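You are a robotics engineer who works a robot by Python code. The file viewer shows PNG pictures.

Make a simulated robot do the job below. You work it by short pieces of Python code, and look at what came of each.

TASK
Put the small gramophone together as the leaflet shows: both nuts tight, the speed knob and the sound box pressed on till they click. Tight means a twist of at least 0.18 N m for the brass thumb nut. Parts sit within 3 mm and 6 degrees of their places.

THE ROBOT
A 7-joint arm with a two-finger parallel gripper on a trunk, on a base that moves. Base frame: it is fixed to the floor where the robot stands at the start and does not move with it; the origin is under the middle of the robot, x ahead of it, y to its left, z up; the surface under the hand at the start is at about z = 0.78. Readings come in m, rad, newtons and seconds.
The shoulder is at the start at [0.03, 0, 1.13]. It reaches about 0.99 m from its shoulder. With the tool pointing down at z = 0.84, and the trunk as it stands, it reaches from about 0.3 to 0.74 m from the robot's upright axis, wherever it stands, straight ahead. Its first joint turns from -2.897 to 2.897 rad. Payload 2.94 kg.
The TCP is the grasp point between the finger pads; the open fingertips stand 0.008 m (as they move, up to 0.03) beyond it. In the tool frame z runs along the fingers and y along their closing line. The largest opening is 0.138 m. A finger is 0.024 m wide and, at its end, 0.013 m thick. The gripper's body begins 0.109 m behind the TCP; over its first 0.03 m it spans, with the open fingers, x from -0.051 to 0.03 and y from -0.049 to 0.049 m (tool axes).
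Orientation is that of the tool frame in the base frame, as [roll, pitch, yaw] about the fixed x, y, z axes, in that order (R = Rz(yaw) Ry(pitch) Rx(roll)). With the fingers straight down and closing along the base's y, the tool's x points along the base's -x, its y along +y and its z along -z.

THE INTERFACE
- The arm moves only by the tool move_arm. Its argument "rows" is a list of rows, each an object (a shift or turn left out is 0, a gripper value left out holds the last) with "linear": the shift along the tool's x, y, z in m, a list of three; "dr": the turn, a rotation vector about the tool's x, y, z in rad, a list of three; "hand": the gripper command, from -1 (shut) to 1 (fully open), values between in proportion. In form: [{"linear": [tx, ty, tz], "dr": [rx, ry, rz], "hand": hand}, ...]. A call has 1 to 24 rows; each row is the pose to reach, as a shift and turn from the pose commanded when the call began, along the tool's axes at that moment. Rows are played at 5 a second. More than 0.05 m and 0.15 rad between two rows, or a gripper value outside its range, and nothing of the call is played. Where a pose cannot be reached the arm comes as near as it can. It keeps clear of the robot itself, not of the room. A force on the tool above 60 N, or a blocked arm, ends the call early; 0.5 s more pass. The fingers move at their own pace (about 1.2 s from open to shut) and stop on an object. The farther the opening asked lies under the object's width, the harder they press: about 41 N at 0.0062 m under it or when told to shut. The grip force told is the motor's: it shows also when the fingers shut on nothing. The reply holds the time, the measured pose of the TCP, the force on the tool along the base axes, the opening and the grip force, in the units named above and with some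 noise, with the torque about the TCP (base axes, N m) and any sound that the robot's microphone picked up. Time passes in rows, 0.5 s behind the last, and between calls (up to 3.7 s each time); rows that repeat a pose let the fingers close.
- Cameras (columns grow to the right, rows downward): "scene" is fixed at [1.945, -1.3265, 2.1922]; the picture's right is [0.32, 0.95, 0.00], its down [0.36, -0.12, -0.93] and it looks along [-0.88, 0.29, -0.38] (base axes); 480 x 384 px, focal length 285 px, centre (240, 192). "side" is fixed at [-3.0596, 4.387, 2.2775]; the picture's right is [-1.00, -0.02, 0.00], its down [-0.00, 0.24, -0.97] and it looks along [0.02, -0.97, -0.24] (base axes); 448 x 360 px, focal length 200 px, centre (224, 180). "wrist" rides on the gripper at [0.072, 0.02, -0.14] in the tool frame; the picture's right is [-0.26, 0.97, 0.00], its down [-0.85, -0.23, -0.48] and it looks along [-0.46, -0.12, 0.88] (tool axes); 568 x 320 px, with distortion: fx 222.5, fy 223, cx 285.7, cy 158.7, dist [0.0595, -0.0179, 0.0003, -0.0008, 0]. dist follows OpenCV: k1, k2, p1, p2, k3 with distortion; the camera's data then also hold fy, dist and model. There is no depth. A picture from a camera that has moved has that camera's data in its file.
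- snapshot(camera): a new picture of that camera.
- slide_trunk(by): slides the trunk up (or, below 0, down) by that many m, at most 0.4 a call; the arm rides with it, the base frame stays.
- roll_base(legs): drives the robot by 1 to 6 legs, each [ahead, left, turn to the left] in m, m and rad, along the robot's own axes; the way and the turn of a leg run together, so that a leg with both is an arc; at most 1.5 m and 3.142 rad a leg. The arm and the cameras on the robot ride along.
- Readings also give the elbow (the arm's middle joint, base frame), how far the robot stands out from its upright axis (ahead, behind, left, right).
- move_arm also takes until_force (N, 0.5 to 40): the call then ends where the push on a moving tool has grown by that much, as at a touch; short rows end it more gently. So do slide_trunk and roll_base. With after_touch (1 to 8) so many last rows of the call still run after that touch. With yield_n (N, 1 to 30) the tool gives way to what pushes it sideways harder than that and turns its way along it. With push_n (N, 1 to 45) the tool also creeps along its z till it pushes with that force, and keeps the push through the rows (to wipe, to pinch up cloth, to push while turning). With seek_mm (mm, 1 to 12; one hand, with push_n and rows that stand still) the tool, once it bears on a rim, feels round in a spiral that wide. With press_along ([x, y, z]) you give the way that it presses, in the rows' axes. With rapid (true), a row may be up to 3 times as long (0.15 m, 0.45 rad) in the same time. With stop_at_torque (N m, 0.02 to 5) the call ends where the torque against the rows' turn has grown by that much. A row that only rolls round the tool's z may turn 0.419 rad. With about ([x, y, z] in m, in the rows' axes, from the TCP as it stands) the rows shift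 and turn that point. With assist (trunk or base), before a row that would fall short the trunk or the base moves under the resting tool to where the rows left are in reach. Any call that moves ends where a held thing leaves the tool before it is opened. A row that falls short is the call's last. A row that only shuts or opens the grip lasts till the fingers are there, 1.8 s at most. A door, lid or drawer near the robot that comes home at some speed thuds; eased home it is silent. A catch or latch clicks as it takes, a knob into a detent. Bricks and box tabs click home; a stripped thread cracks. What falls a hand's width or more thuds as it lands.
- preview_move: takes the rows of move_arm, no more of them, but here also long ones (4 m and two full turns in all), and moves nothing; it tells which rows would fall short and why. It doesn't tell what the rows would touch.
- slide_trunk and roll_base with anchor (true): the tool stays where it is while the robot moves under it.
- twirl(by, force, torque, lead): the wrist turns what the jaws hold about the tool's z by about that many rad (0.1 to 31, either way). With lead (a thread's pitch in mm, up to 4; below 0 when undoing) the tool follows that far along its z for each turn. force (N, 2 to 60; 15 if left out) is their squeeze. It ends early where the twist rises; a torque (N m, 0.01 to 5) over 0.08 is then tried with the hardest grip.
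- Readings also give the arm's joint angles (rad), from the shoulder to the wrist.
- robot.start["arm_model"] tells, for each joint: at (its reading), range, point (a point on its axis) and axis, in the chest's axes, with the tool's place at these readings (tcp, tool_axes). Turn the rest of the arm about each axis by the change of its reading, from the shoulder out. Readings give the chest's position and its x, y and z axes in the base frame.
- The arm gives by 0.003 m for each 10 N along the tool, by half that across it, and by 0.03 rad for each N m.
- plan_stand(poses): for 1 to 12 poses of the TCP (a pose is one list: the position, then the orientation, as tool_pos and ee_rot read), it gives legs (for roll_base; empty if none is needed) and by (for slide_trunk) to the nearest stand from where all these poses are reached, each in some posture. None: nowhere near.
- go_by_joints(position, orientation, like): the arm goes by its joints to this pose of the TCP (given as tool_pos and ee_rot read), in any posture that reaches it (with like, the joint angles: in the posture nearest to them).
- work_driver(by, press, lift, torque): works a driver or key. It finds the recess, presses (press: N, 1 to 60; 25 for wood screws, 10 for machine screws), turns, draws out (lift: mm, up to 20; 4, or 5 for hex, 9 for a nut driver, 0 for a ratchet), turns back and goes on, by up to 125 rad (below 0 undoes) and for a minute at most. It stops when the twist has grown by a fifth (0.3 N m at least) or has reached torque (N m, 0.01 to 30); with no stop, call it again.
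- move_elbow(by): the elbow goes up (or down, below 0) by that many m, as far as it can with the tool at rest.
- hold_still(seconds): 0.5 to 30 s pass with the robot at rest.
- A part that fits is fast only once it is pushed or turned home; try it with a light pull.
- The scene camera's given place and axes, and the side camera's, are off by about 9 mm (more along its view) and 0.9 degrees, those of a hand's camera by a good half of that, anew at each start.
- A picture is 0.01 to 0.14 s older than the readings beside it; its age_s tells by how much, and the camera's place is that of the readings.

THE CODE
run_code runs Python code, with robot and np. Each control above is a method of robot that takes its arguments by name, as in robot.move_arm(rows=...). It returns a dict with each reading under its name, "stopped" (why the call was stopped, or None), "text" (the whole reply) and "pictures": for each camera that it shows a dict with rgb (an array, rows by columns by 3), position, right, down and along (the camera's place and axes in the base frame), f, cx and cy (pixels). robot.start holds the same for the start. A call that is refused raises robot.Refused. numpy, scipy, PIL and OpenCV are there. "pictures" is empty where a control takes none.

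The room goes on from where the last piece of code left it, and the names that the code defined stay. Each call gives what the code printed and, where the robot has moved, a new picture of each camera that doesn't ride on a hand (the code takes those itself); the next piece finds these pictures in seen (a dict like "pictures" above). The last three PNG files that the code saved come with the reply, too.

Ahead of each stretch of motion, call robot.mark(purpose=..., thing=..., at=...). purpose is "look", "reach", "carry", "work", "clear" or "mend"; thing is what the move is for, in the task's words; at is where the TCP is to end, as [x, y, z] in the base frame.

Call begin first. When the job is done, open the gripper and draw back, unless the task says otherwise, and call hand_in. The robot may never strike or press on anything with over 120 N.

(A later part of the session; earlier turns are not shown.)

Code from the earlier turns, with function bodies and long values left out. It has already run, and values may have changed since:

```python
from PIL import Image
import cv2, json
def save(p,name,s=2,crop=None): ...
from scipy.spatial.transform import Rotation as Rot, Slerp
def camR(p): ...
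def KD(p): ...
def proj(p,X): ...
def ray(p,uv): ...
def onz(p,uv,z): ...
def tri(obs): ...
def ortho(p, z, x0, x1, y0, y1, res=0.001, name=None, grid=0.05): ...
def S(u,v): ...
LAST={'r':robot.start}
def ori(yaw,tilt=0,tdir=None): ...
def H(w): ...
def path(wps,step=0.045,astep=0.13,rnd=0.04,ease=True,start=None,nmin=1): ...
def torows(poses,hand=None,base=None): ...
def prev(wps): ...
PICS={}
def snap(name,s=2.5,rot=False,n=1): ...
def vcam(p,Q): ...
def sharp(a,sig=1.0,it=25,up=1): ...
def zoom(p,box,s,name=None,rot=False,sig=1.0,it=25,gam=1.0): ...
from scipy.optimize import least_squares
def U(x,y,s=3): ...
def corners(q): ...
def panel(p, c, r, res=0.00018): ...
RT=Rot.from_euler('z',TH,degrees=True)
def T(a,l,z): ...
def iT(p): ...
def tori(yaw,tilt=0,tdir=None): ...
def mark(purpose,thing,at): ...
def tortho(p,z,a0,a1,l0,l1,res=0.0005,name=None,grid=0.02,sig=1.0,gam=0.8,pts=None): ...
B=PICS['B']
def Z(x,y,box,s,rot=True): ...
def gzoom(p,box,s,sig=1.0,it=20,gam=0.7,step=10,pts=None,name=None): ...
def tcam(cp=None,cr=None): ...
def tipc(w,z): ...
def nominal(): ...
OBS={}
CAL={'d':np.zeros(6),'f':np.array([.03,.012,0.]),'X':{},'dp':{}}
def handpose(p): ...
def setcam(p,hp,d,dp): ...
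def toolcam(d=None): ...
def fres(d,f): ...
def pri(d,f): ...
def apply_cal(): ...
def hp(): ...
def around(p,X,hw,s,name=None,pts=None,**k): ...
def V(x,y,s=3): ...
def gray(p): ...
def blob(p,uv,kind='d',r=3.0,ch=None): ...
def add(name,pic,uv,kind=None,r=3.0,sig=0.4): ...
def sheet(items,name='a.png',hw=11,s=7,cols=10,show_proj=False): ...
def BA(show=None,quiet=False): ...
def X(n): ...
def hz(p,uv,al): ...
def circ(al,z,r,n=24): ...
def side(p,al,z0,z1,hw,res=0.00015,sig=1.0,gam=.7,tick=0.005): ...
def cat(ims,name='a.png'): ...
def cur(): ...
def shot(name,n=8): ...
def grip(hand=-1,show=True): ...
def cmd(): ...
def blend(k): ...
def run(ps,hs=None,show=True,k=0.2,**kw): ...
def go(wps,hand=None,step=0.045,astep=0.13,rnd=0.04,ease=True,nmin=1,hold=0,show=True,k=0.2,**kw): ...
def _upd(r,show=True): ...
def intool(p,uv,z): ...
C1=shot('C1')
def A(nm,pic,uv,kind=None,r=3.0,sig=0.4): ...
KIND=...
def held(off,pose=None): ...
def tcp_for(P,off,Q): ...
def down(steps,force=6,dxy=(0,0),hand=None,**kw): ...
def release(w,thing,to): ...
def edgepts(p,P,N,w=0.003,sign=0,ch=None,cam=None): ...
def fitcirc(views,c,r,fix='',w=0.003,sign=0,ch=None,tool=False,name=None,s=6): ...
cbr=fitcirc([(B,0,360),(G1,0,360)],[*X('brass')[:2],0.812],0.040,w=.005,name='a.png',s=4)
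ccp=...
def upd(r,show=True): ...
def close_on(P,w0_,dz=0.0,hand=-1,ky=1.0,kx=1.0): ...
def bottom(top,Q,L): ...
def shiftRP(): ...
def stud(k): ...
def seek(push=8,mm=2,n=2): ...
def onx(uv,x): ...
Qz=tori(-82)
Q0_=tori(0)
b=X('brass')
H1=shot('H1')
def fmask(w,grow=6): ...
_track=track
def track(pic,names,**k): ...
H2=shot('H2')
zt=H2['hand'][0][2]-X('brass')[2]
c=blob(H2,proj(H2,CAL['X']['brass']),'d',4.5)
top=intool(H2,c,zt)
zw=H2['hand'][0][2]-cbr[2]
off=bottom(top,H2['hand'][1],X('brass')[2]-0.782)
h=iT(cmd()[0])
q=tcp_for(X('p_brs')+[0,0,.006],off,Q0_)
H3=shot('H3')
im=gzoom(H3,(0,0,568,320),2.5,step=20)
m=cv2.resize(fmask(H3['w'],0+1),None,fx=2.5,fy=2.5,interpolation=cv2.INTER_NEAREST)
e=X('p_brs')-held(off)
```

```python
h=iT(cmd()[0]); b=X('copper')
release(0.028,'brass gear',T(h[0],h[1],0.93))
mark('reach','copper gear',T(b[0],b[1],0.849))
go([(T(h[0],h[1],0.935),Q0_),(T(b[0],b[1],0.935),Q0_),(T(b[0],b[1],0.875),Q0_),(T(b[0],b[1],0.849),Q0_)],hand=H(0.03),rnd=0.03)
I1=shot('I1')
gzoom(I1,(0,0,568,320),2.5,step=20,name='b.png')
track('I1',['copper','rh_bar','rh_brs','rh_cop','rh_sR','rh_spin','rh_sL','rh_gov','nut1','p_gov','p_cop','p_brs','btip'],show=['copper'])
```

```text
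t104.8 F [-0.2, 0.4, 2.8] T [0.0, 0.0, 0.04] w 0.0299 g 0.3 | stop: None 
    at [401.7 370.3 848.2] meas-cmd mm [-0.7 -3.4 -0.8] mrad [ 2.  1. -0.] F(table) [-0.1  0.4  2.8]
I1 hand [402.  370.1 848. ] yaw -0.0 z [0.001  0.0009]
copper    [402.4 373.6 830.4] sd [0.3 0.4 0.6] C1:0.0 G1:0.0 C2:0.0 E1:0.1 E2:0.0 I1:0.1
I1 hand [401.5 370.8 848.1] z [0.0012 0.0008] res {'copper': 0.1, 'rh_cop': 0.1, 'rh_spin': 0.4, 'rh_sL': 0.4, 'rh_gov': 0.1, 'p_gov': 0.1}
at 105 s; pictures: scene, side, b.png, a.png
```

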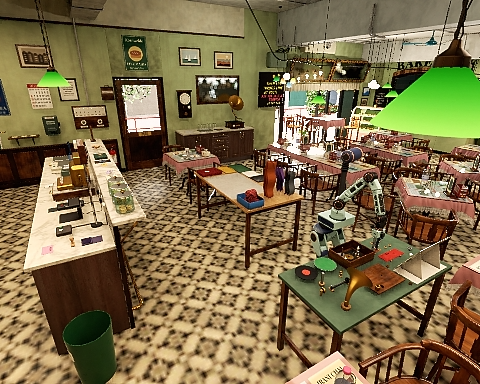

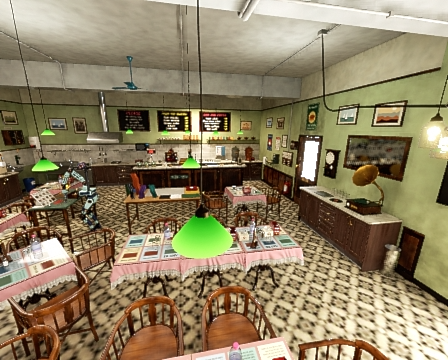

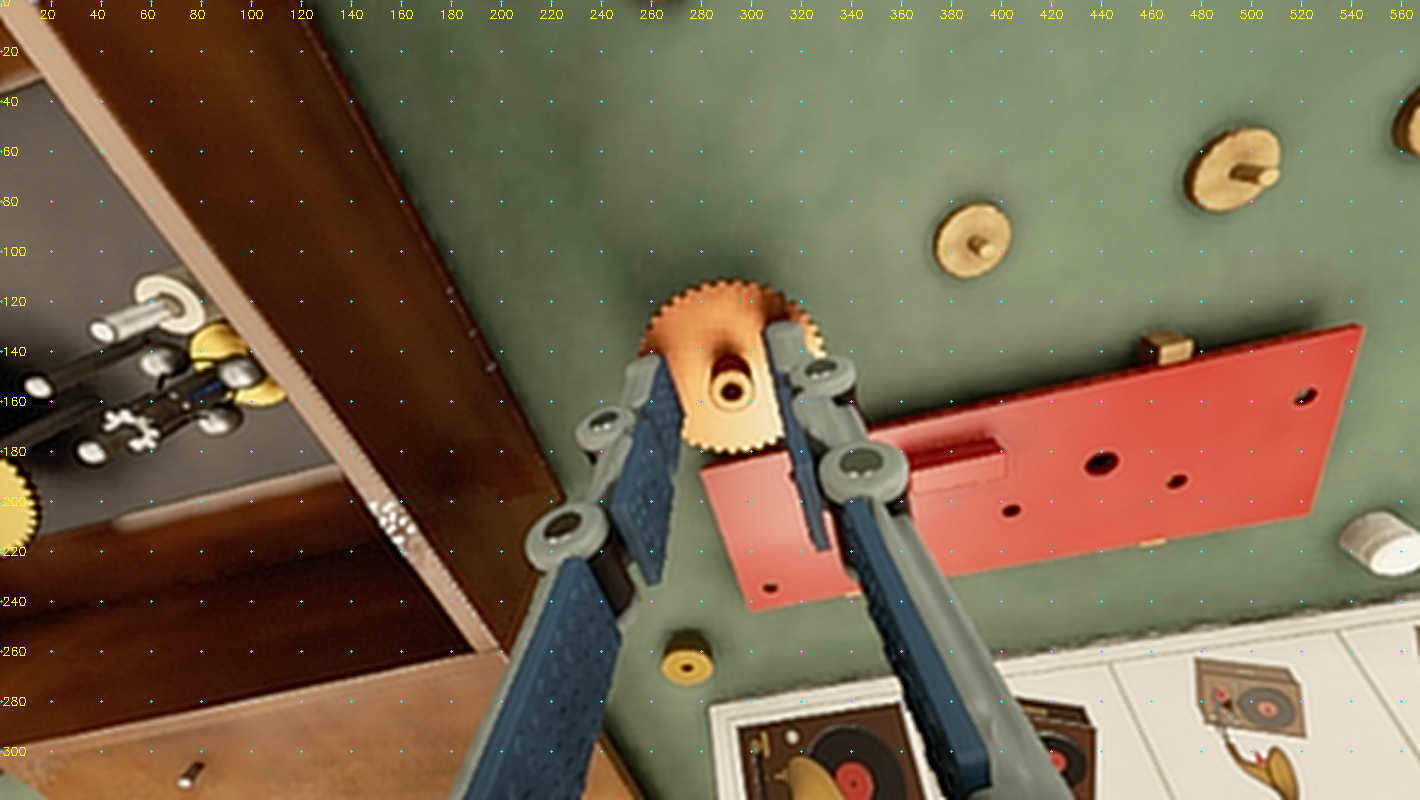

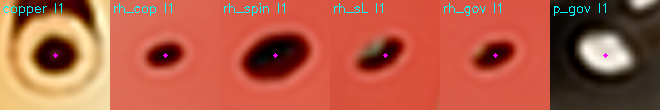

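```python
del OBS['rh_sL']['I1']
mark('reach','copper gear',T(*X('copper')[:2],0.8495))
close_on(X('copper'),0.030,dz=0.0012)
I2=shot('I2')
track('I2',['rh_cop','rh_spin','rh_gov','p_gov','rh_brs'],name=None)
zt=I2['hand'][0][2]-X('copper')[2]; c=blob(I2,proj(I2,CAL['X']['copper']),'d',4.5); top=intool(I2,c,zt); print(top*1000)
zw=I2['hand'][0][2]-ccp[2]
ct=fitcirc([(I2,-70,70)],[0,0,zw],ccp[3],fix='zr',ch=(1,0,0),sign=-1,tool=True)
off=bottom(top,I2['hand'][1],X('copper')[2]-0.782); OBS['copper_old']=OBS.pop('copper'); CAL['X']['copper_old']=CAL['X']['copper']
h=iT(cmd()[0]); q=tcp_for(X('p_cop')+[0,0,.006],off,Q0_)
mark('carry','copper gear',q-[0,0,0.066])
go([(T(h[0],h[1],0.895),Q0_),(T(h[0],h[1]-0.03,0.955),Q0_),(q+T(0.003,0.02,0.032),Q0_),(q+[0,0,0.01],Q0_),(q,Q0_)],rnd=0.022)
I3=shot('I3')
gzoom(I3,(100,0,480,240),3,step=20,name='b.png')
track('I3',['p_spin','p_brs','p_gov','tt','nut1','btip','kpin','bh_brk','bh_spin','rh_bar','rh_sR'],show=['p_cop','btip'])
ct2=fitcirc([(I3,-70,70)],[0,0,zw],ccp[3],fix='zr',ch=(1,-.5,-.5),sign=-1,tool=True)
print(intool(I3,blob(I3,c,'d',4.5),zt)*1000,off*1000,'bore',held(off)*1000)
```

```text
offset in tool [-0.9  2.8 17.8]
t106.6 F [-0.3, 0.2, 0.3] T [-0.01, 0.0, -0.01] w 0.0136 g 40.8 | stop: None 
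    at [403.1 374.9 848.7] meas-cmd mm [-0.1 -1.  -1.3] mrad [ 1.  1. -0.] F(table) [-0.  -0.1  0.2]
I2 hand [403.7 374.6 847.7] yaw -0.0 z [0.0005 0.0018]
I2 hand [403.1 374.6 847.8] z [0.0007 0.002 ] res {'rh_cop': 0.1, 'rh_spin': 0.2, 'rh_gov': 0.2, 'p_gov': 0.2}
[ 0.4045 -0.038  17.4198]
circle [-0.08  0.15 30.42 30.69] mad 0.45 56
t108.5 F [-0.2, 0.2, 0.8] T [0.06, 0.01, 0.01] w 0.0 g 32.1 | stop: stopped in row 8: the held thing left the tool; the commanded pose is now the measured one 
    at [379.8 228.  954.1] meas-cmd mm [15.4 88.6 32.5] mrad [11. -1.  1.] F(table) [-0.2  0.2  0.8]
I3 hand [379.6 228.5 953.8] yaw 0.1 z [0.0018 0.0095]
p_cop     [363.9 139.4 849.7] sd [0.4 0.3 0.6] B:0.1 C1:0.1 C2:0.1 D3:0.2 C3:0.1 H3:0.1
btip      [322.5  57.1 895.6] sd [0.4 0.5 0.8] F3:0.3 E3:0.4 H3:0.2 I3:0.2
I3 hand [379.4 228.3 953.6] z [0.0023 0.0099] res {'p_spin': 0.2, 'p_brs': 0.1, 'p_gov': 1.3, 'nut1': 0.1, 'btip': 0.2, 'kpin': 0.1, 'rh_bar': 0.0, 'rh_sR': 0.2}
circle [-2.36 -0.77 30.42 30.69] mad 0.88 47
[-4.1946 -4.8512 17.4198] [ 0.4401 -0.038  65.8235] bore [379.1385 228.8881 887.7957]
at 108 s; pictures: scene, side, b.png, a.png
```

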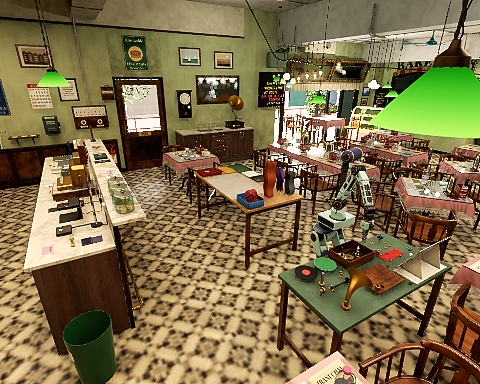

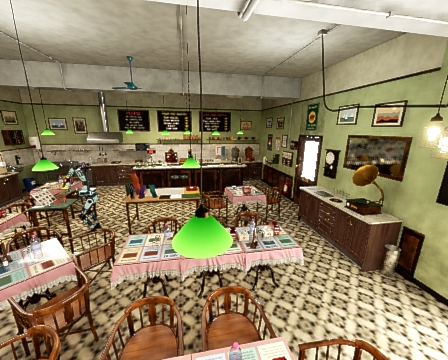

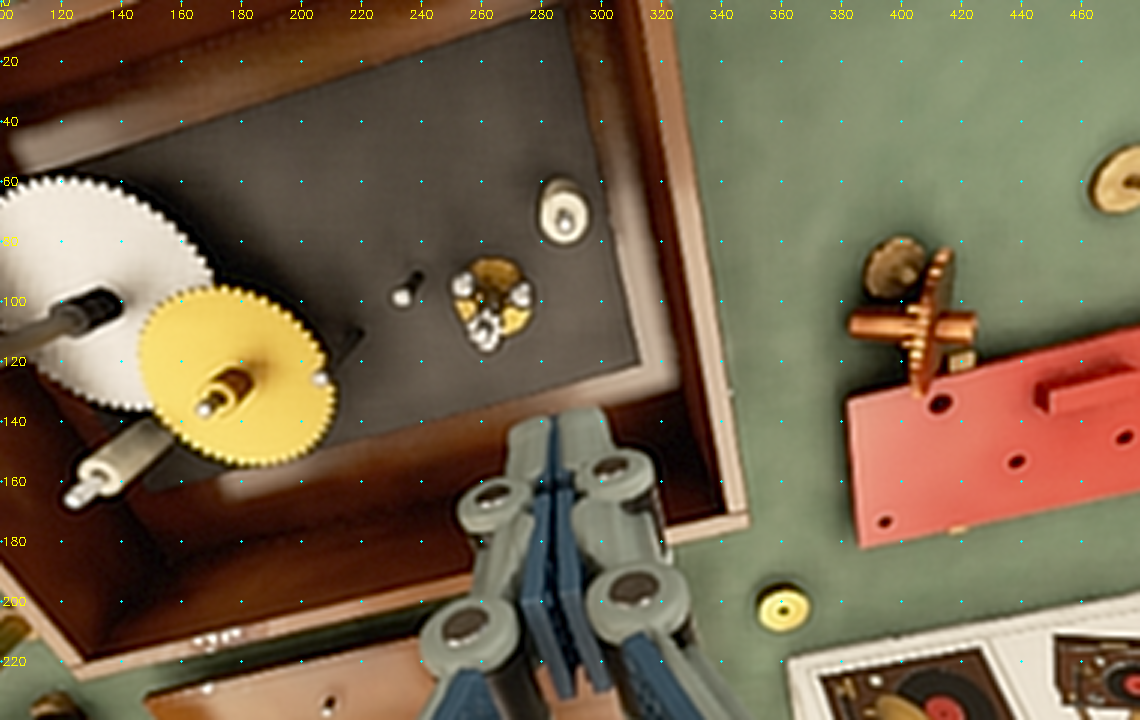

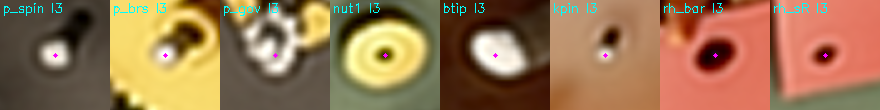

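```python
del OBS['p_gov']['I3']
I4=shot('I4',n=12)
a=gzoom(I4,(360,50,470,160),8,step=10); b=gzoom(I2,(240,100,340,200),8,step=10)
cat([a,b]); print(LAST['r']['text'])
```

```text
I4 hand [379.6 228.5 953.8] yaw 0.1 z [0.0018 0.0095]
t: 108.5
tool_pos: [0.3267, 0.2991, 0.9541]
ee_rot: [3.131, 0.001, -2.94]
ft_force: [-0.2, 0.2, 0.8]
torque: [0.06, 0.01, 0.01]
gripper_width: 0.0
grip_force: 32.1
joint angles: [-0.38, 0.253, -0.635, 2.246, 0.244, 0.703, -0.422]
elbow: [0.0752, 0.3464, 1.4708]
joints allow a turn about the tool's z of: [4.189, -2.793]
trunk travel left (down, up): [-0.35, 0.103]
robot x, y, heading: [-0.0574, 0.2914, 0.201]
stands out: [0.431, 0.283, 0.283, 0.283]
chest position: [-0.0595, 0.2897, 1.13]
chest axes: [[0.979, 0.204, -0.0001], [-0.204, 0.979, 0.001], [0.0003, -0.001, 1.0]]
at 108 s; pictures: a.png
```

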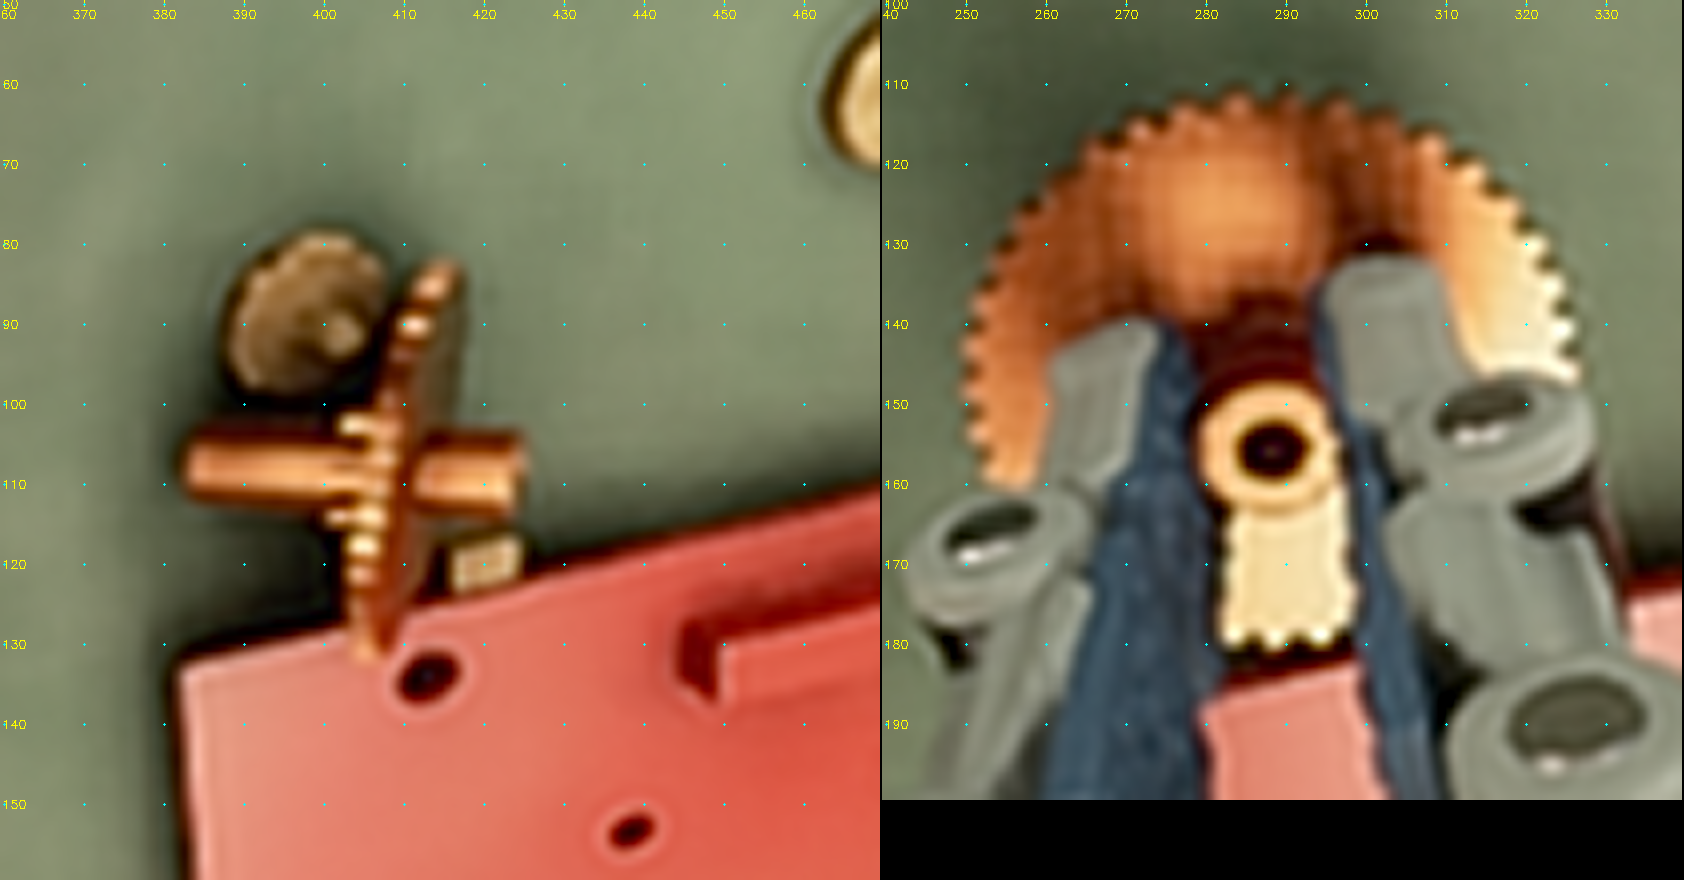

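```python
CAL['dp']['I4']=CAL['dp']['I3']; setcam(I4,handpose(I4),CAL['d'],CAL['dp']['I3'])
def axis(hd,el): return np.array([np.cos(hd)*np.cos(el),np.sin(hd)*np.cos(el),np.sin(el)])
def ring(c,n,r,N=72):
    u=np.cross(n,[0,0,1.]) if abs(n[2])<.95 else np.cross(n,[0,1.,0]); u/=np.linalg.norm(u); v=np.cross(n,u); t=np.arange(N)*2*np.pi/N
    Nn=np.cos(t)[:,None]*u+np.sin(t)[:,None]*v; return c+r*Nn,Nn
def gres(q):
    b=q[:3]; n=axis(q[3],q[4]); out=[]
    out+=list((proj(I4,T(*b))-(382.8,107.7))/.8)+list((proj(I4,T(*(b+.0484*n)))-(424.3,109))/.8)
    w=proj(I4,RT.apply(ring(b+.0337*n,n,.0315,720)[0]))
    out+=list((w[w[:,1].argmin()]-(415,82))/[1.2,.7])+list((w[w[:,1].argmax()]-(405.3,132))/[1.2,.7])
    out+=[(b[2]-.0055*np.cos(q[4])-.776)/.001,(b[2]+.032*n[2]-.0313*np.cos(q[4])-.776)/.001]
    return np.array(out)
s=least_squares(gres,[.43,.35,.781,1.5,.6],x_scale=[.001]*3+[.02]*2,diff_step=1e-3); gq=s.x
print(gq[:3]*1000,np.degrees(gq[3:]),s.fun.round(1)); n=axis(*gq[3:]); hub=gq[:3]+.0484*n; print('hub end',hub*1000)
print('guide block top',[iT(onz(I4,(420,120),z)).round(4) for z in(.795,.80)],iT(tri([(I4,(420,120)),(I1,V(1175,347,2.5))])[0]))
print(iT(tri([(I4,(420,120)),(B,U(888,464)),(C1,V(1393,343))])[0]))
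gzoom(I4,(370,70,440,145),10,pts=proj(I4,RT.apply(np.r_[ring(gq[:3]+.0354*n,n,.031,36)[0],ring(hub,n,.007,12)[0],ring(gq[:3],n,.0055,12)[0]])),name='a.png');
```

```text
[422.4458 354.9337 780.2961] [84.5378 38.7217] [ 0.2 -0.6 -0.3 -0.5 -0.  -0.1  0.3  1.1  0.  -0.1]
hub end [426.0403 392.5236 810.5722]
guide block top [array([0.448 , 0.3961, 0.795 ]), array([0.4454, 0.3935, 0.8   ])] [0.2032 0.2039 1.212 ]
[0.4511 0.3994 0.7888]
at 108 s; pictures: a.png
```

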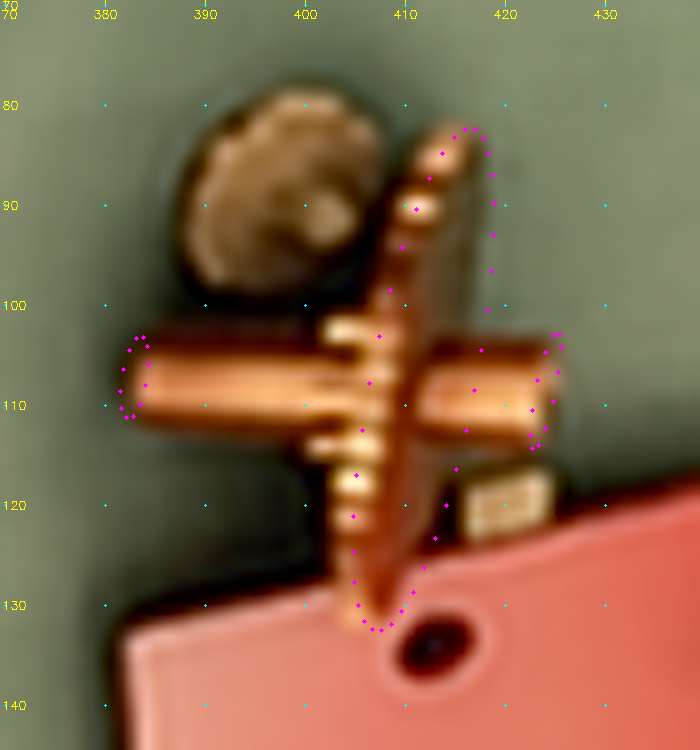

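```python
def along(n):
    z=-n; y=np.cross(z,[0,0,1.]); y/=np.linalg.norm(y); x=np.cross(y,z)
    if x[2]<0: x,y=-x,-y
    return RT*Rot.from_matrix(np.c_[x,y,z])
Qg=along(n); print((RT.inv()*Qg).as_matrix())
pre=T(*(hub+0.06*n)); gr=T(*(hub+0.0195*n))
mid=Slerp([0,1],Rot.concatenate([cmd()[1],Qg]))(0.75)
ps=path([(T(0.425,0.43,0.925),mid),(pre,Qg)],start=cmd())
r=robot.preview_move(rows=torows(ps+[(gr,Qg)],None,cmd())); print(len(ps),r['text'])
```

```text
[[-0.0595 -0.9955 -0.0743]
 [-0.6227  0.0952 -0.7767]
 [ 0.7802 -0.     -0.6255]]
15 every row is in reach
at 108 s; pictures: scene, side
```

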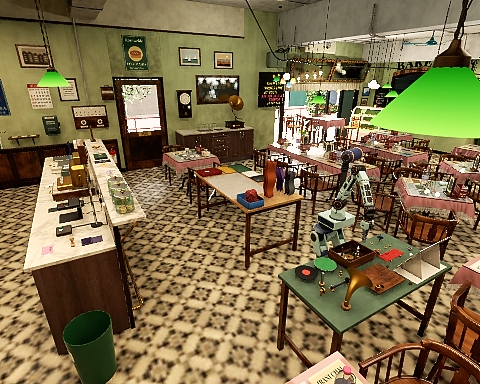

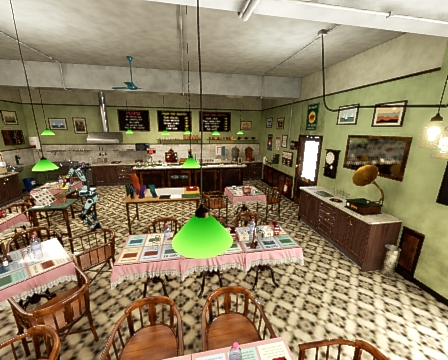

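```python
mark('mend','copper gear',gr)
go([(T(0.425,0.43,0.925),mid),(pre,Qg)],hand=H(0.026))
J1=shot('J1',n=12)
track('J1',['rh_bar','rh_brs','rh_cop','rh_sR','rh_spin','nut1','p_gov','p_cop','p_brs','btip','kpin','bh_spin'])
def gpts(b,n): return RT.apply(np.r_[ring(b+.0354*n,n,.031,36)[0],ring(b+.0484*n,n,.007,12)[0],[b+.0484*n]])
gzoom(J1,(220,70,360,200),7,pts=proj(J1,gpts(gq[:3],n)),name='b.png');
```

```text
t111.9 F [0.6, -0.2, -0.5] T [0.03, 0.05, -0.01] w 0.0263 g 0.0 | stop: None 
    at [432.  440.8 847.2] meas-cmd mm [ 1.5  1.7 -0.9] mrad [-5. -3. -1.] F(table) [ 0.5 -0.3 -0.5]
J1 hand [430.7 440.7 847.1] yaw 84.5 z [-0.0739 -0.7797]
J1 hand [431.  441.5 846.7] z [-0.0734 -0.7795] res {'rh_sR': 0.3, 'nut1': 0.1, 'bh_spin': 0.0}
at 112 s; pictures: scene, side, a.png, b.png
```

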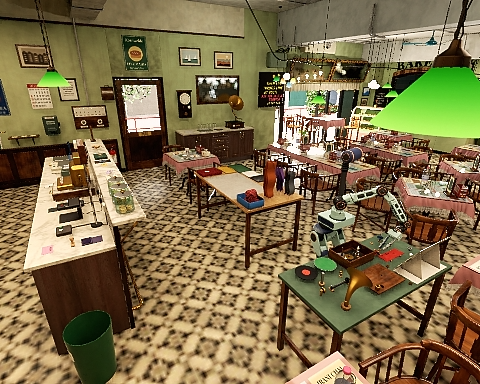

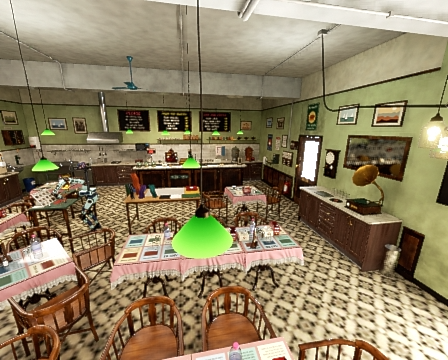

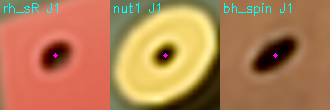

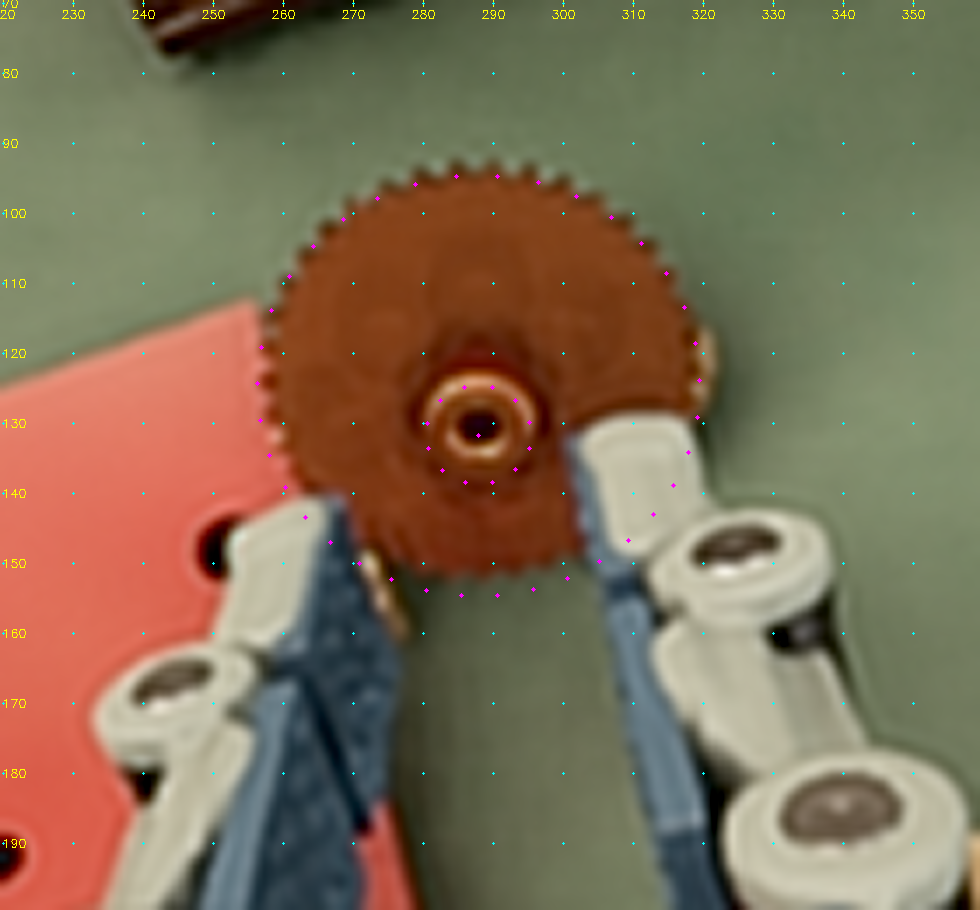

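```python
hc=blob(J1,(287.8,130.3),'d',3.5)
def rimobs(p,c,n,r,w=.004,ch=None,sign=0):
    P,N=ring(c,n,r,144); uv,ok=edgepts(p,RT.apply(P),RT.apply(N),w,sign,ch)
    m=fmask(p['w'],3); return uv[m[uv[:,1].astype(int),uv[:,0].astype(int)]==0]
def rimres(p,uv,c,n,r):
    o=iT(p['position']); v=iT(ray(p,uv)); Y=o+v*(((c-o)@n)/(v@n))[:,None]; return np.linalg.norm(Y-c,axis=1)-r
uv=rimobs(J1,gq[:3]+.0354*n,n,.031)
def gres2(q):
    b=q[:3]; m=axis(q[3],q[4]); g=gres(q); g[-2:]*=0.5
    e=rimres(J1,uv,b+.0354*m,m,.0307)/.0012; e=e/(1+e*e)**.25
    return np.r_[g,(proj(J1,T(*(b+.0484*m)))-hc)/.3,e]
s=least_squares(gres2,gq,x_scale=[.001]*3+[.02]*2,diff_step=1e-3); gq=s.x
print(gq[:3]*1000,np.degrees(gq[3:]),s.fun[:12].round(1),np.sqrt(np.diag(np.linalg.inv(s.jac.T@s.jac)))); n=axis(*gq[3:]); hub=gq[:3]+.0484*n; print('hub end',hub*1000)
cat([gzoom(J1,(245,85,330,165),7,pts=proj(J1,gpts(gq[:3],n))),gzoom(I4,(370,70,440,145),7,pts=proj(I4,gpts(gq[:3],n)))],'b.png')
```

```text
[420.9303 353.0827 782.8993] [83.3643 36.0849] [-0.8 -0.9 -0.6 -0.8 -0.2 -0.6  0.1  0.9  1.2  0.2  0.   0.4] [0.0006 0.0004 0.0007 0.0183 0.0131]
hub end [425.4502 391.9349 811.4061]
at 112 s; pictures: b.png
```

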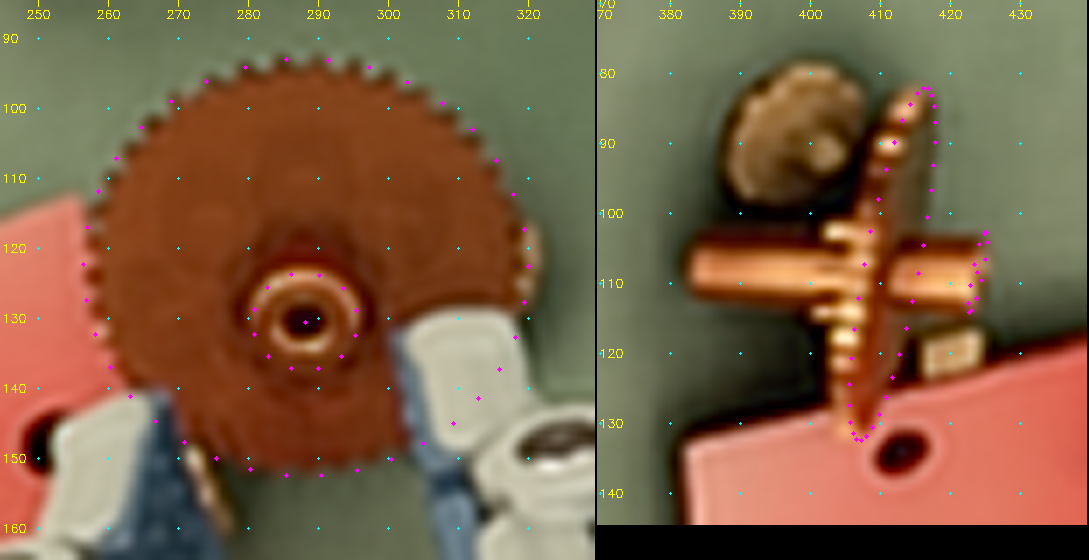

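```python
n=axis(np.radians(83.7),np.radians(37)); Qg=along(n); blend(0.7)
gr=T(*(hub+0.0188*n))
mark('mend','copper gear',gr)
go([(T(*(hub+0.04*n)),Qg),(gr,Qg)],step=0.009,rnd=0.005,until_force=3)
J2=shot('J2',n=12)
track('J2',['rh_bar','rh_brs','rh_cop','rh_sR','rh_spin','nut1','p_gov','p_cop','p_brs','btip','kpin','bh_spin'],name=None)
d=J2['hand'][1].inv().apply(T(*hub)-J2['hand'][0]); c=blob(J2,proj(J2,T(*hub)),'d',4.5); print(d*1000,c,intool(J2,c,d[2])*1000)
gzoom(J2,(230,90,350,200),7,pts=proj(J2,gpts(gq[:3],axis(*gq[3:]))),name='b.png');
```

```text
t114.1 F [-0.2, 0.4, 0.0] T [0.0, 0.02, -0.02] w 0.0263 g 0.2 | stop: None 
    at [427.3 406.4 823.9] meas-cmd mm [ 0.2 -0.5  1.2] mrad [-0. -2. -3.] F(table) [-0.1  0.4  0. ]
J2 hand [427.2 405.2 823.7] yaw 83.5 z [-0.0893 -0.7933]
J2 hand [426.8 405.7 823.4] z [-0.0888 -0.7934] res {'rh_sR': 0.5, 'nut1': 0.3, 'bh_spin': 0.1}
[-1.2327 -0.1441 18.3192] [288.2279 156.9459] [-1.1867 -0.4501 18.3192]
at 114 s; pictures: scene, side, b.png
```

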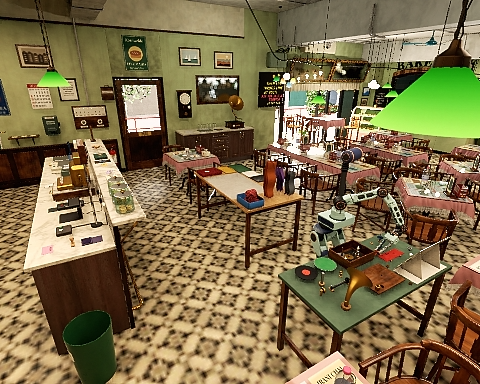

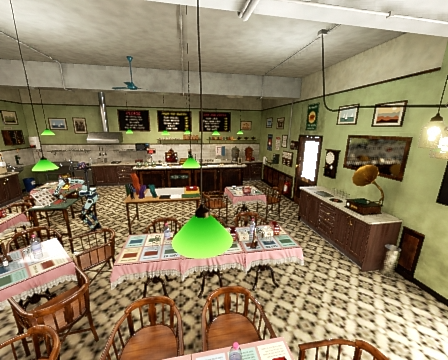

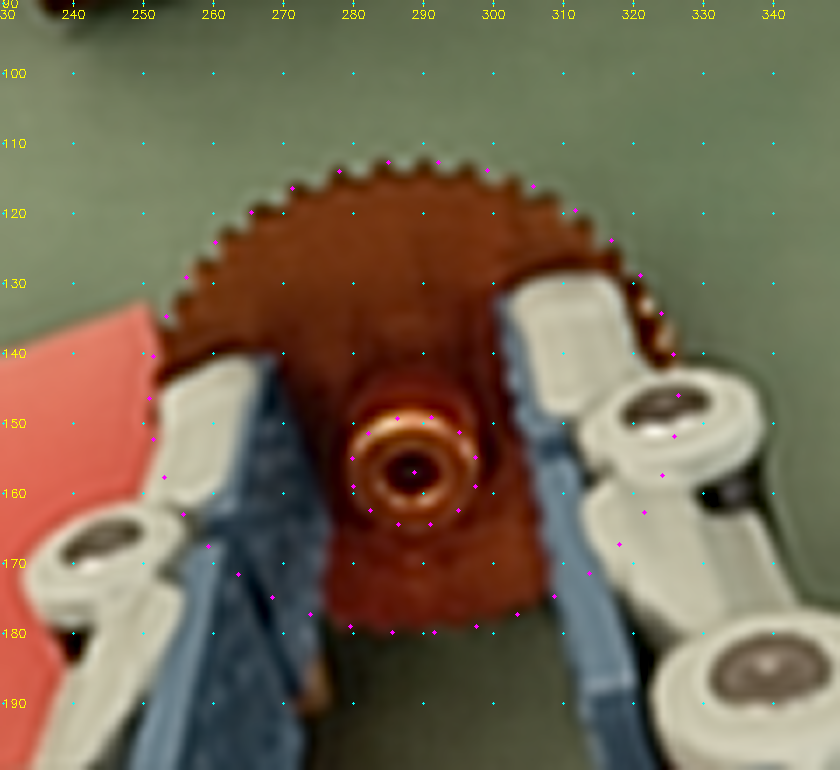

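```python
mark('mend','copper gear',cmd()[0]+[0,0,0.03])
grip(H(0.0102))
J3=shot('J3',n=8)
a,Q=cmd(); go([(a+[0,0,0.03],Q)],step=0.008)
J4=shot('J4',n=8)
for p in(J3,J4): c=blob(p,(288.2,157),'d',4.5); print(c,intool(p,c,0.0183)*1000)
cat([gzoom(p,(235,100,345,200),7) for p in(J3,J4)],'b.png')
```

```text
t115.4 F [0.9, -0.3, 0.0] T [0.0, 0.01, 0.01] w 0.0139 g 24.3 | stop: None 
J3 hand [427.1 405.3 823.8] yaw 83.6 z [-0.0889 -0.7932]
t116.8 F [-0.7, -0.9, -2.0] T [0.03, 0.0, -0.03] w 0.0139 g 23.9 | stop: None 
    at [426.2 404.8 853.8] meas-cmd mm [-1.  -2.   0.8] mrad [ 1. -2. -3.] F(table) [-0.9 -0.7 -2. ]
J4 hand [425.3 404.8 853.6] yaw 83.6 z [-0.088  -0.7928]
[288.4253 156.7241] [-1.0284 -0.2489 18.3   ]
[289.4269 156.9155] [-1.3964  0.4554 18.3   ]
at 117 s; pictures: scene, side, b.png
```

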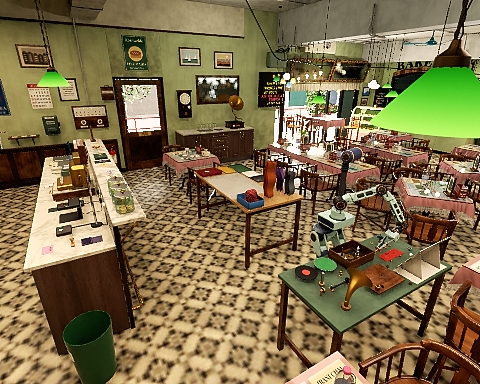

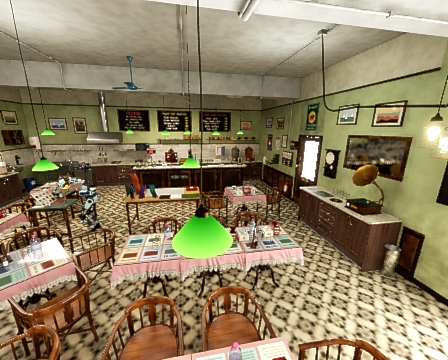

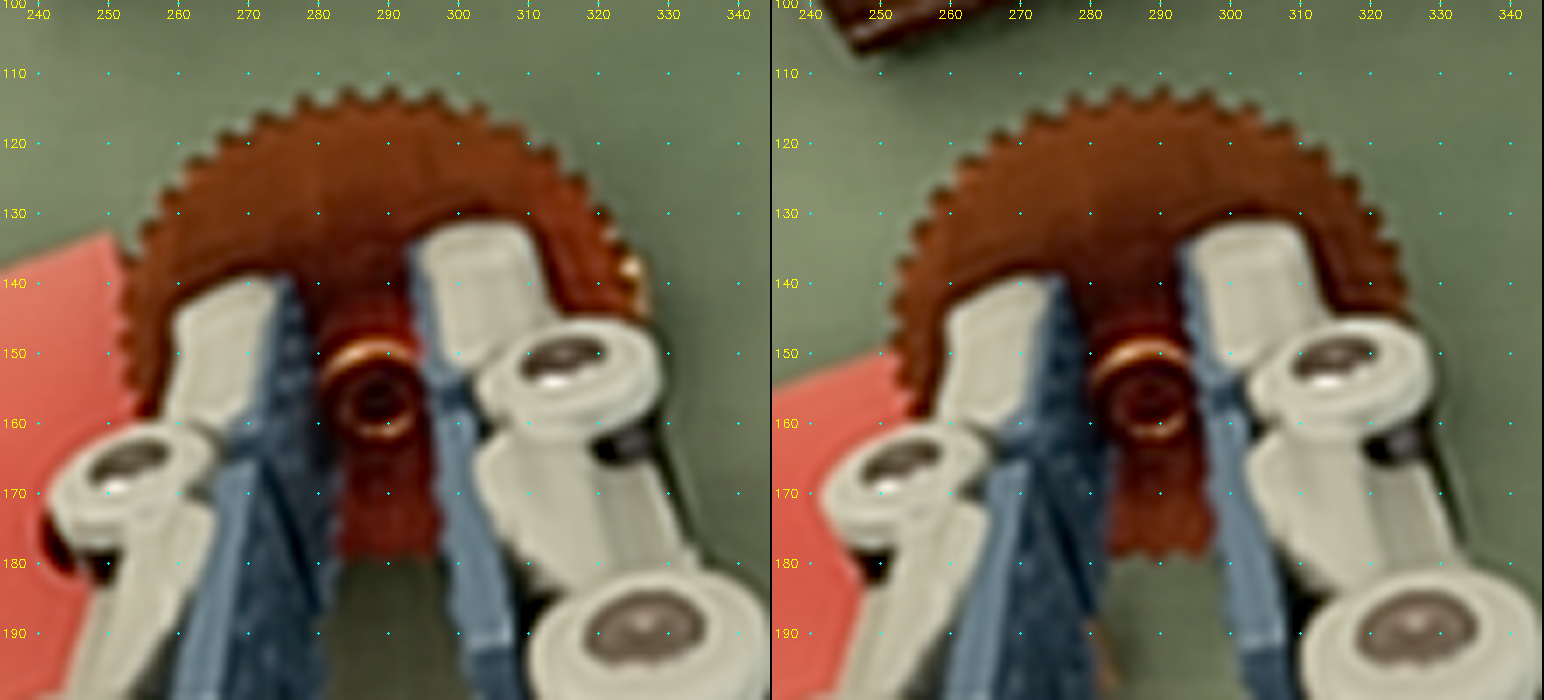

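```python
off=np.array([-0.0011,-0.0002,0.0183+0.0484])
q=tcp_for(X('p_cop')+[0,0,.007],off,Q0_); a,Q=cmd()
sl=Slerp([0,1],Rot.concatenate([Q,Q0_]))
mark('carry','copper gear',q-[0,0,0.067])
go([(T(0.415,0.385,0.955),sl(0.35)),(q+T(0.005,0.025,0.032),Q0_),(q+[0,0,0.01],Q0_),(q,Q0_)],step=0.03,astep=0.11,rnd=0.03)
K1=shot('K1',n=12)
track('K1',['p_spin','p_gov','tt','nut1','btip','kpin','bh_brk','bh_spin','rh_bar','rh_sR'],show=['p_cop'])
cat([gzoom(p,(235,100,345,200),7) for p in(I2,K1)],'b.png')
for p,z in((I2,0.01742),(K1,0.0183)):
    c=blob(p,(288.2,156.5),'d',4.5); print(c,intool(p,c,z)*1000)
```

```text
t120.8 F [0.5, 0.4, -1.1] T [0.0, 0.03, -0.01] w 0.0139 g 23.6 | stop: None 
    at [364.2 137.9 924. ] meas-cmd mm [ 1.4 -1.6  0.2] mrad [-1.  3. -3.] F(table) [ 0.6  0.3 -1.1]
K1 hand [363.8 137.9 923.5] yaw -0.2 z [-0.002  -0.0006]
p_cop     [363.9 139.3 850.1] sd [0.3 0.3 0.6] B:0.1 C1:0.1 C2:0.1 D3:0.1 C3:0.1 H3:0.1
K1 hand [363.8 138.  923.4] z [-0.0021  0.0004] res {'p_spin': 0.1, 'p_gov': 0.5, 'tt': 0.2, 'nut1': 0.0, 'btip': 0.1, 'rh_bar': 0.2, 'rh_sR': 0.1}
[288.218  155.8793] [ 0.1932 -0.0881 17.42  ]
[288.5916 156.8661] [-1.1808 -0.1559 18.3   ]
at 121 s; pictures: scene, side, a.png, b.png
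```

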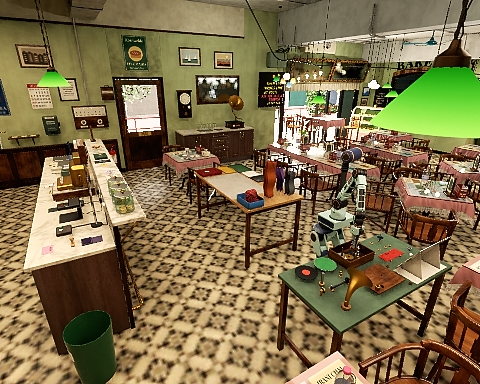

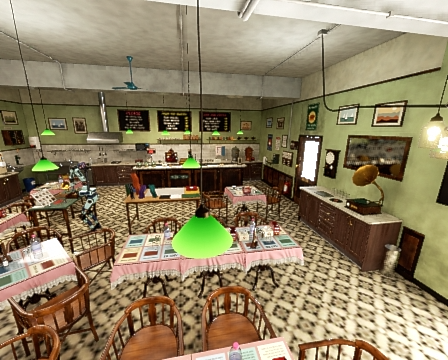

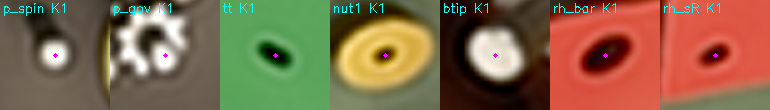

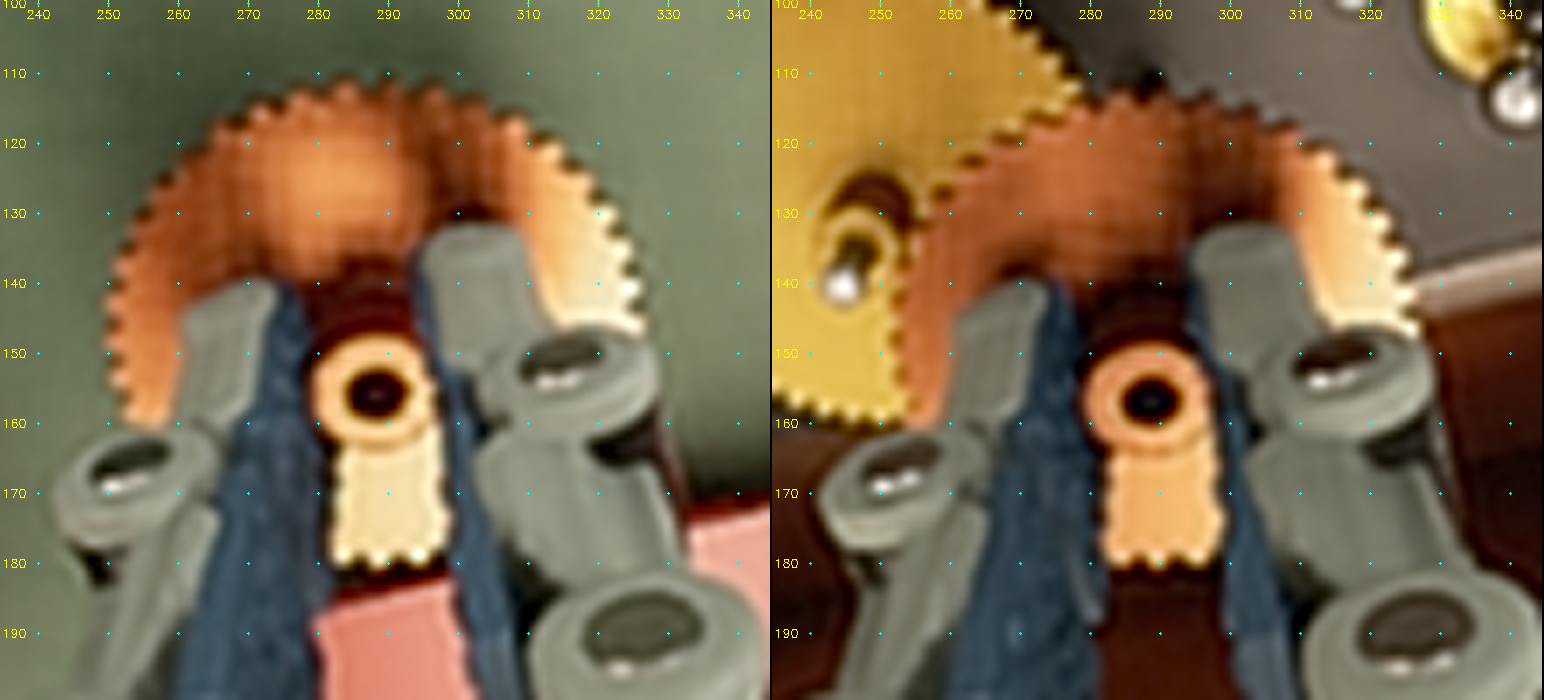

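```python
del OBS['p_gov']['K1']; BA([],quiet=True)
off=np.array([-0.0011+0.0006,-0.0002,0.0183+0.0484])
def align_down(target,off,steps,force=6,axis_tool=None,hand=None,**kw):
    """bring the held point off over target (table frame), optionally right the part's axis, then lower"""
    a,Q=cmd(); ah,Qh=cur(); dR=Rot.identity()
    if axis_tool is not None:
        v=Qh.apply(np.array(axis_tool)/np.linalg.norm(axis_tool)); dR=Rot.from_rotvec(np.cross(v,[0,0,-1.]))
    e=T(*target)-(ah+(dR*Qh).apply(off)); print('error',(iT(e)*1000).round(1),'righting mrad',(iT(dR.as_rotvec())*1000).round(0)); e[2]=0
    z=np.cumsum(steps)/1000
    r=run([(a+e-[0,0,t],dR*Q) for t in z],hand,until_force=force,**kw)
    print('    went down %.1f of %.1f; held point'%((ah[2]-cur()[0][2])*1000,z[-1]*1000),(held(off)*1000).round(1)); return r
r=align_down(X('p_cop'),off,[1,1.5,1.5,1.5,1.5,1.5,1.5,2]+[5]*9+[4,3,2,1.5,1.3,1.2,1.2],force=5,axis_tool=[0.012,0,1])
```

```text
error [-1.1  1.4 -6.6] righting mrad [ -0. -14.   0.]
t122.9 F [-0.2, -0.9, 1.1] T [-0.02, -0.02, 0.01] w 0.0139 g 24.0 | stop: stopped in row 8: the force on the tool changed by as much as was asked; the commanded pose now lies on the row's line, as far along as the tool got 
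    at [362.3 141.  915.3] meas-cmd mm [ 0.3  0.4 62.6] mrad [ 5.  2. -0.] F(table) [-0.4 -0.8  1.1]
    went down 8.1 of 71.2; held point [363.5 141.1 848.6]
at 123 s; pictures: scene, side
```

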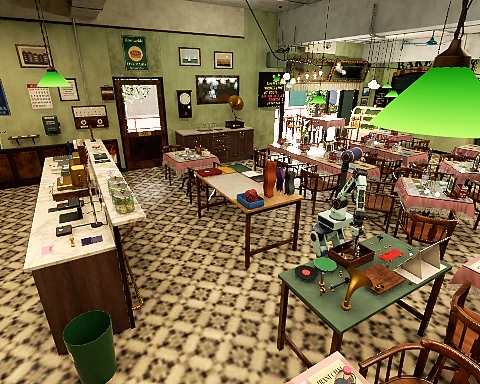

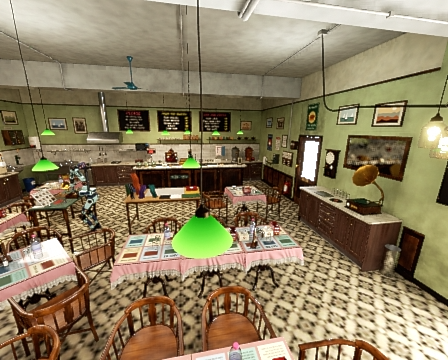

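```python
K2=shot('K2',n=12)
track('K2',['p_spin','tt','nut1','btip','kpin','bh_brk','bh_spin','rh_bar','rh_sR'],name=None)
print(held(off)*1000,X('p_cop')*1000)
c=blob(K2,(288.2,156.5),'d',4.5); print(c)
cat([gzoom(p,(235,100,345,200),7) for p in(K1,K2)],'b.png')
```

```text
K2 hand [362.2 140.9 914.6] yaw -0.1 z [0.0111 0.0035]
K2 hand [361.6 140.8 914.7] z [0.0109 0.0038] res {'p_spin': 0.0, 'tt': 0.1, 'nut1': 0.0, 'btip': 0.1, 'rh_bar': 0.1, 'rh_sR': 0.1}
[362.8359 140.8574 848.002 ] [363.9268 139.2818 850.1977]
[288.6061 156.9011]
at 123 s; pictures: b.png
```

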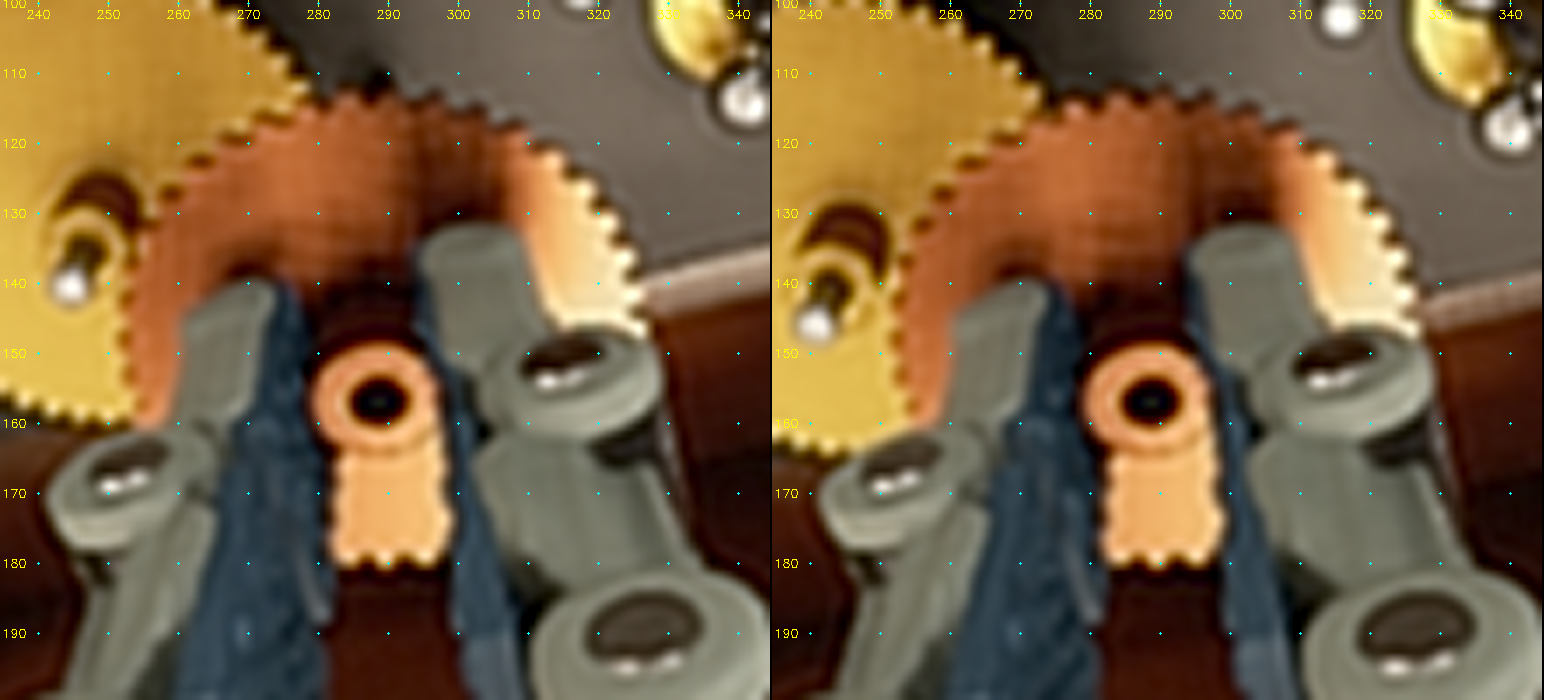

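```python
r=align_down(X('p_cop')+[-0.0003,0.0002,0],off,[-0.3,0.5,1.2,1.5,1.5,2]+[4.6]*10+[3,2,1.5,1.3,1.2,1.2],force=5)
```

```text
error [ 0.8 -1.4  2.2] righting mrad [0. 0. 0.]
t127.7 F [0.5, -0.2, 0.3] T [0.02, -0.03, 0.0] w 0.0139 g 23.8 | stop: stopped in row 22: the force on the tool changed by as much as was asked; the commanded pose now lies on the row's line, as far along as the tool got 
    at [362.9 139.  858.2] meas-cmd mm [-0.2 -0.6  5.5] mrad [ 0.  0. -0.] F(table) [ 0.5 -0.3  0.3]
    went down 56.5 of 62.6; held point [364.1 139.1 791.5]
at 128 s; pictures: scene, side
```

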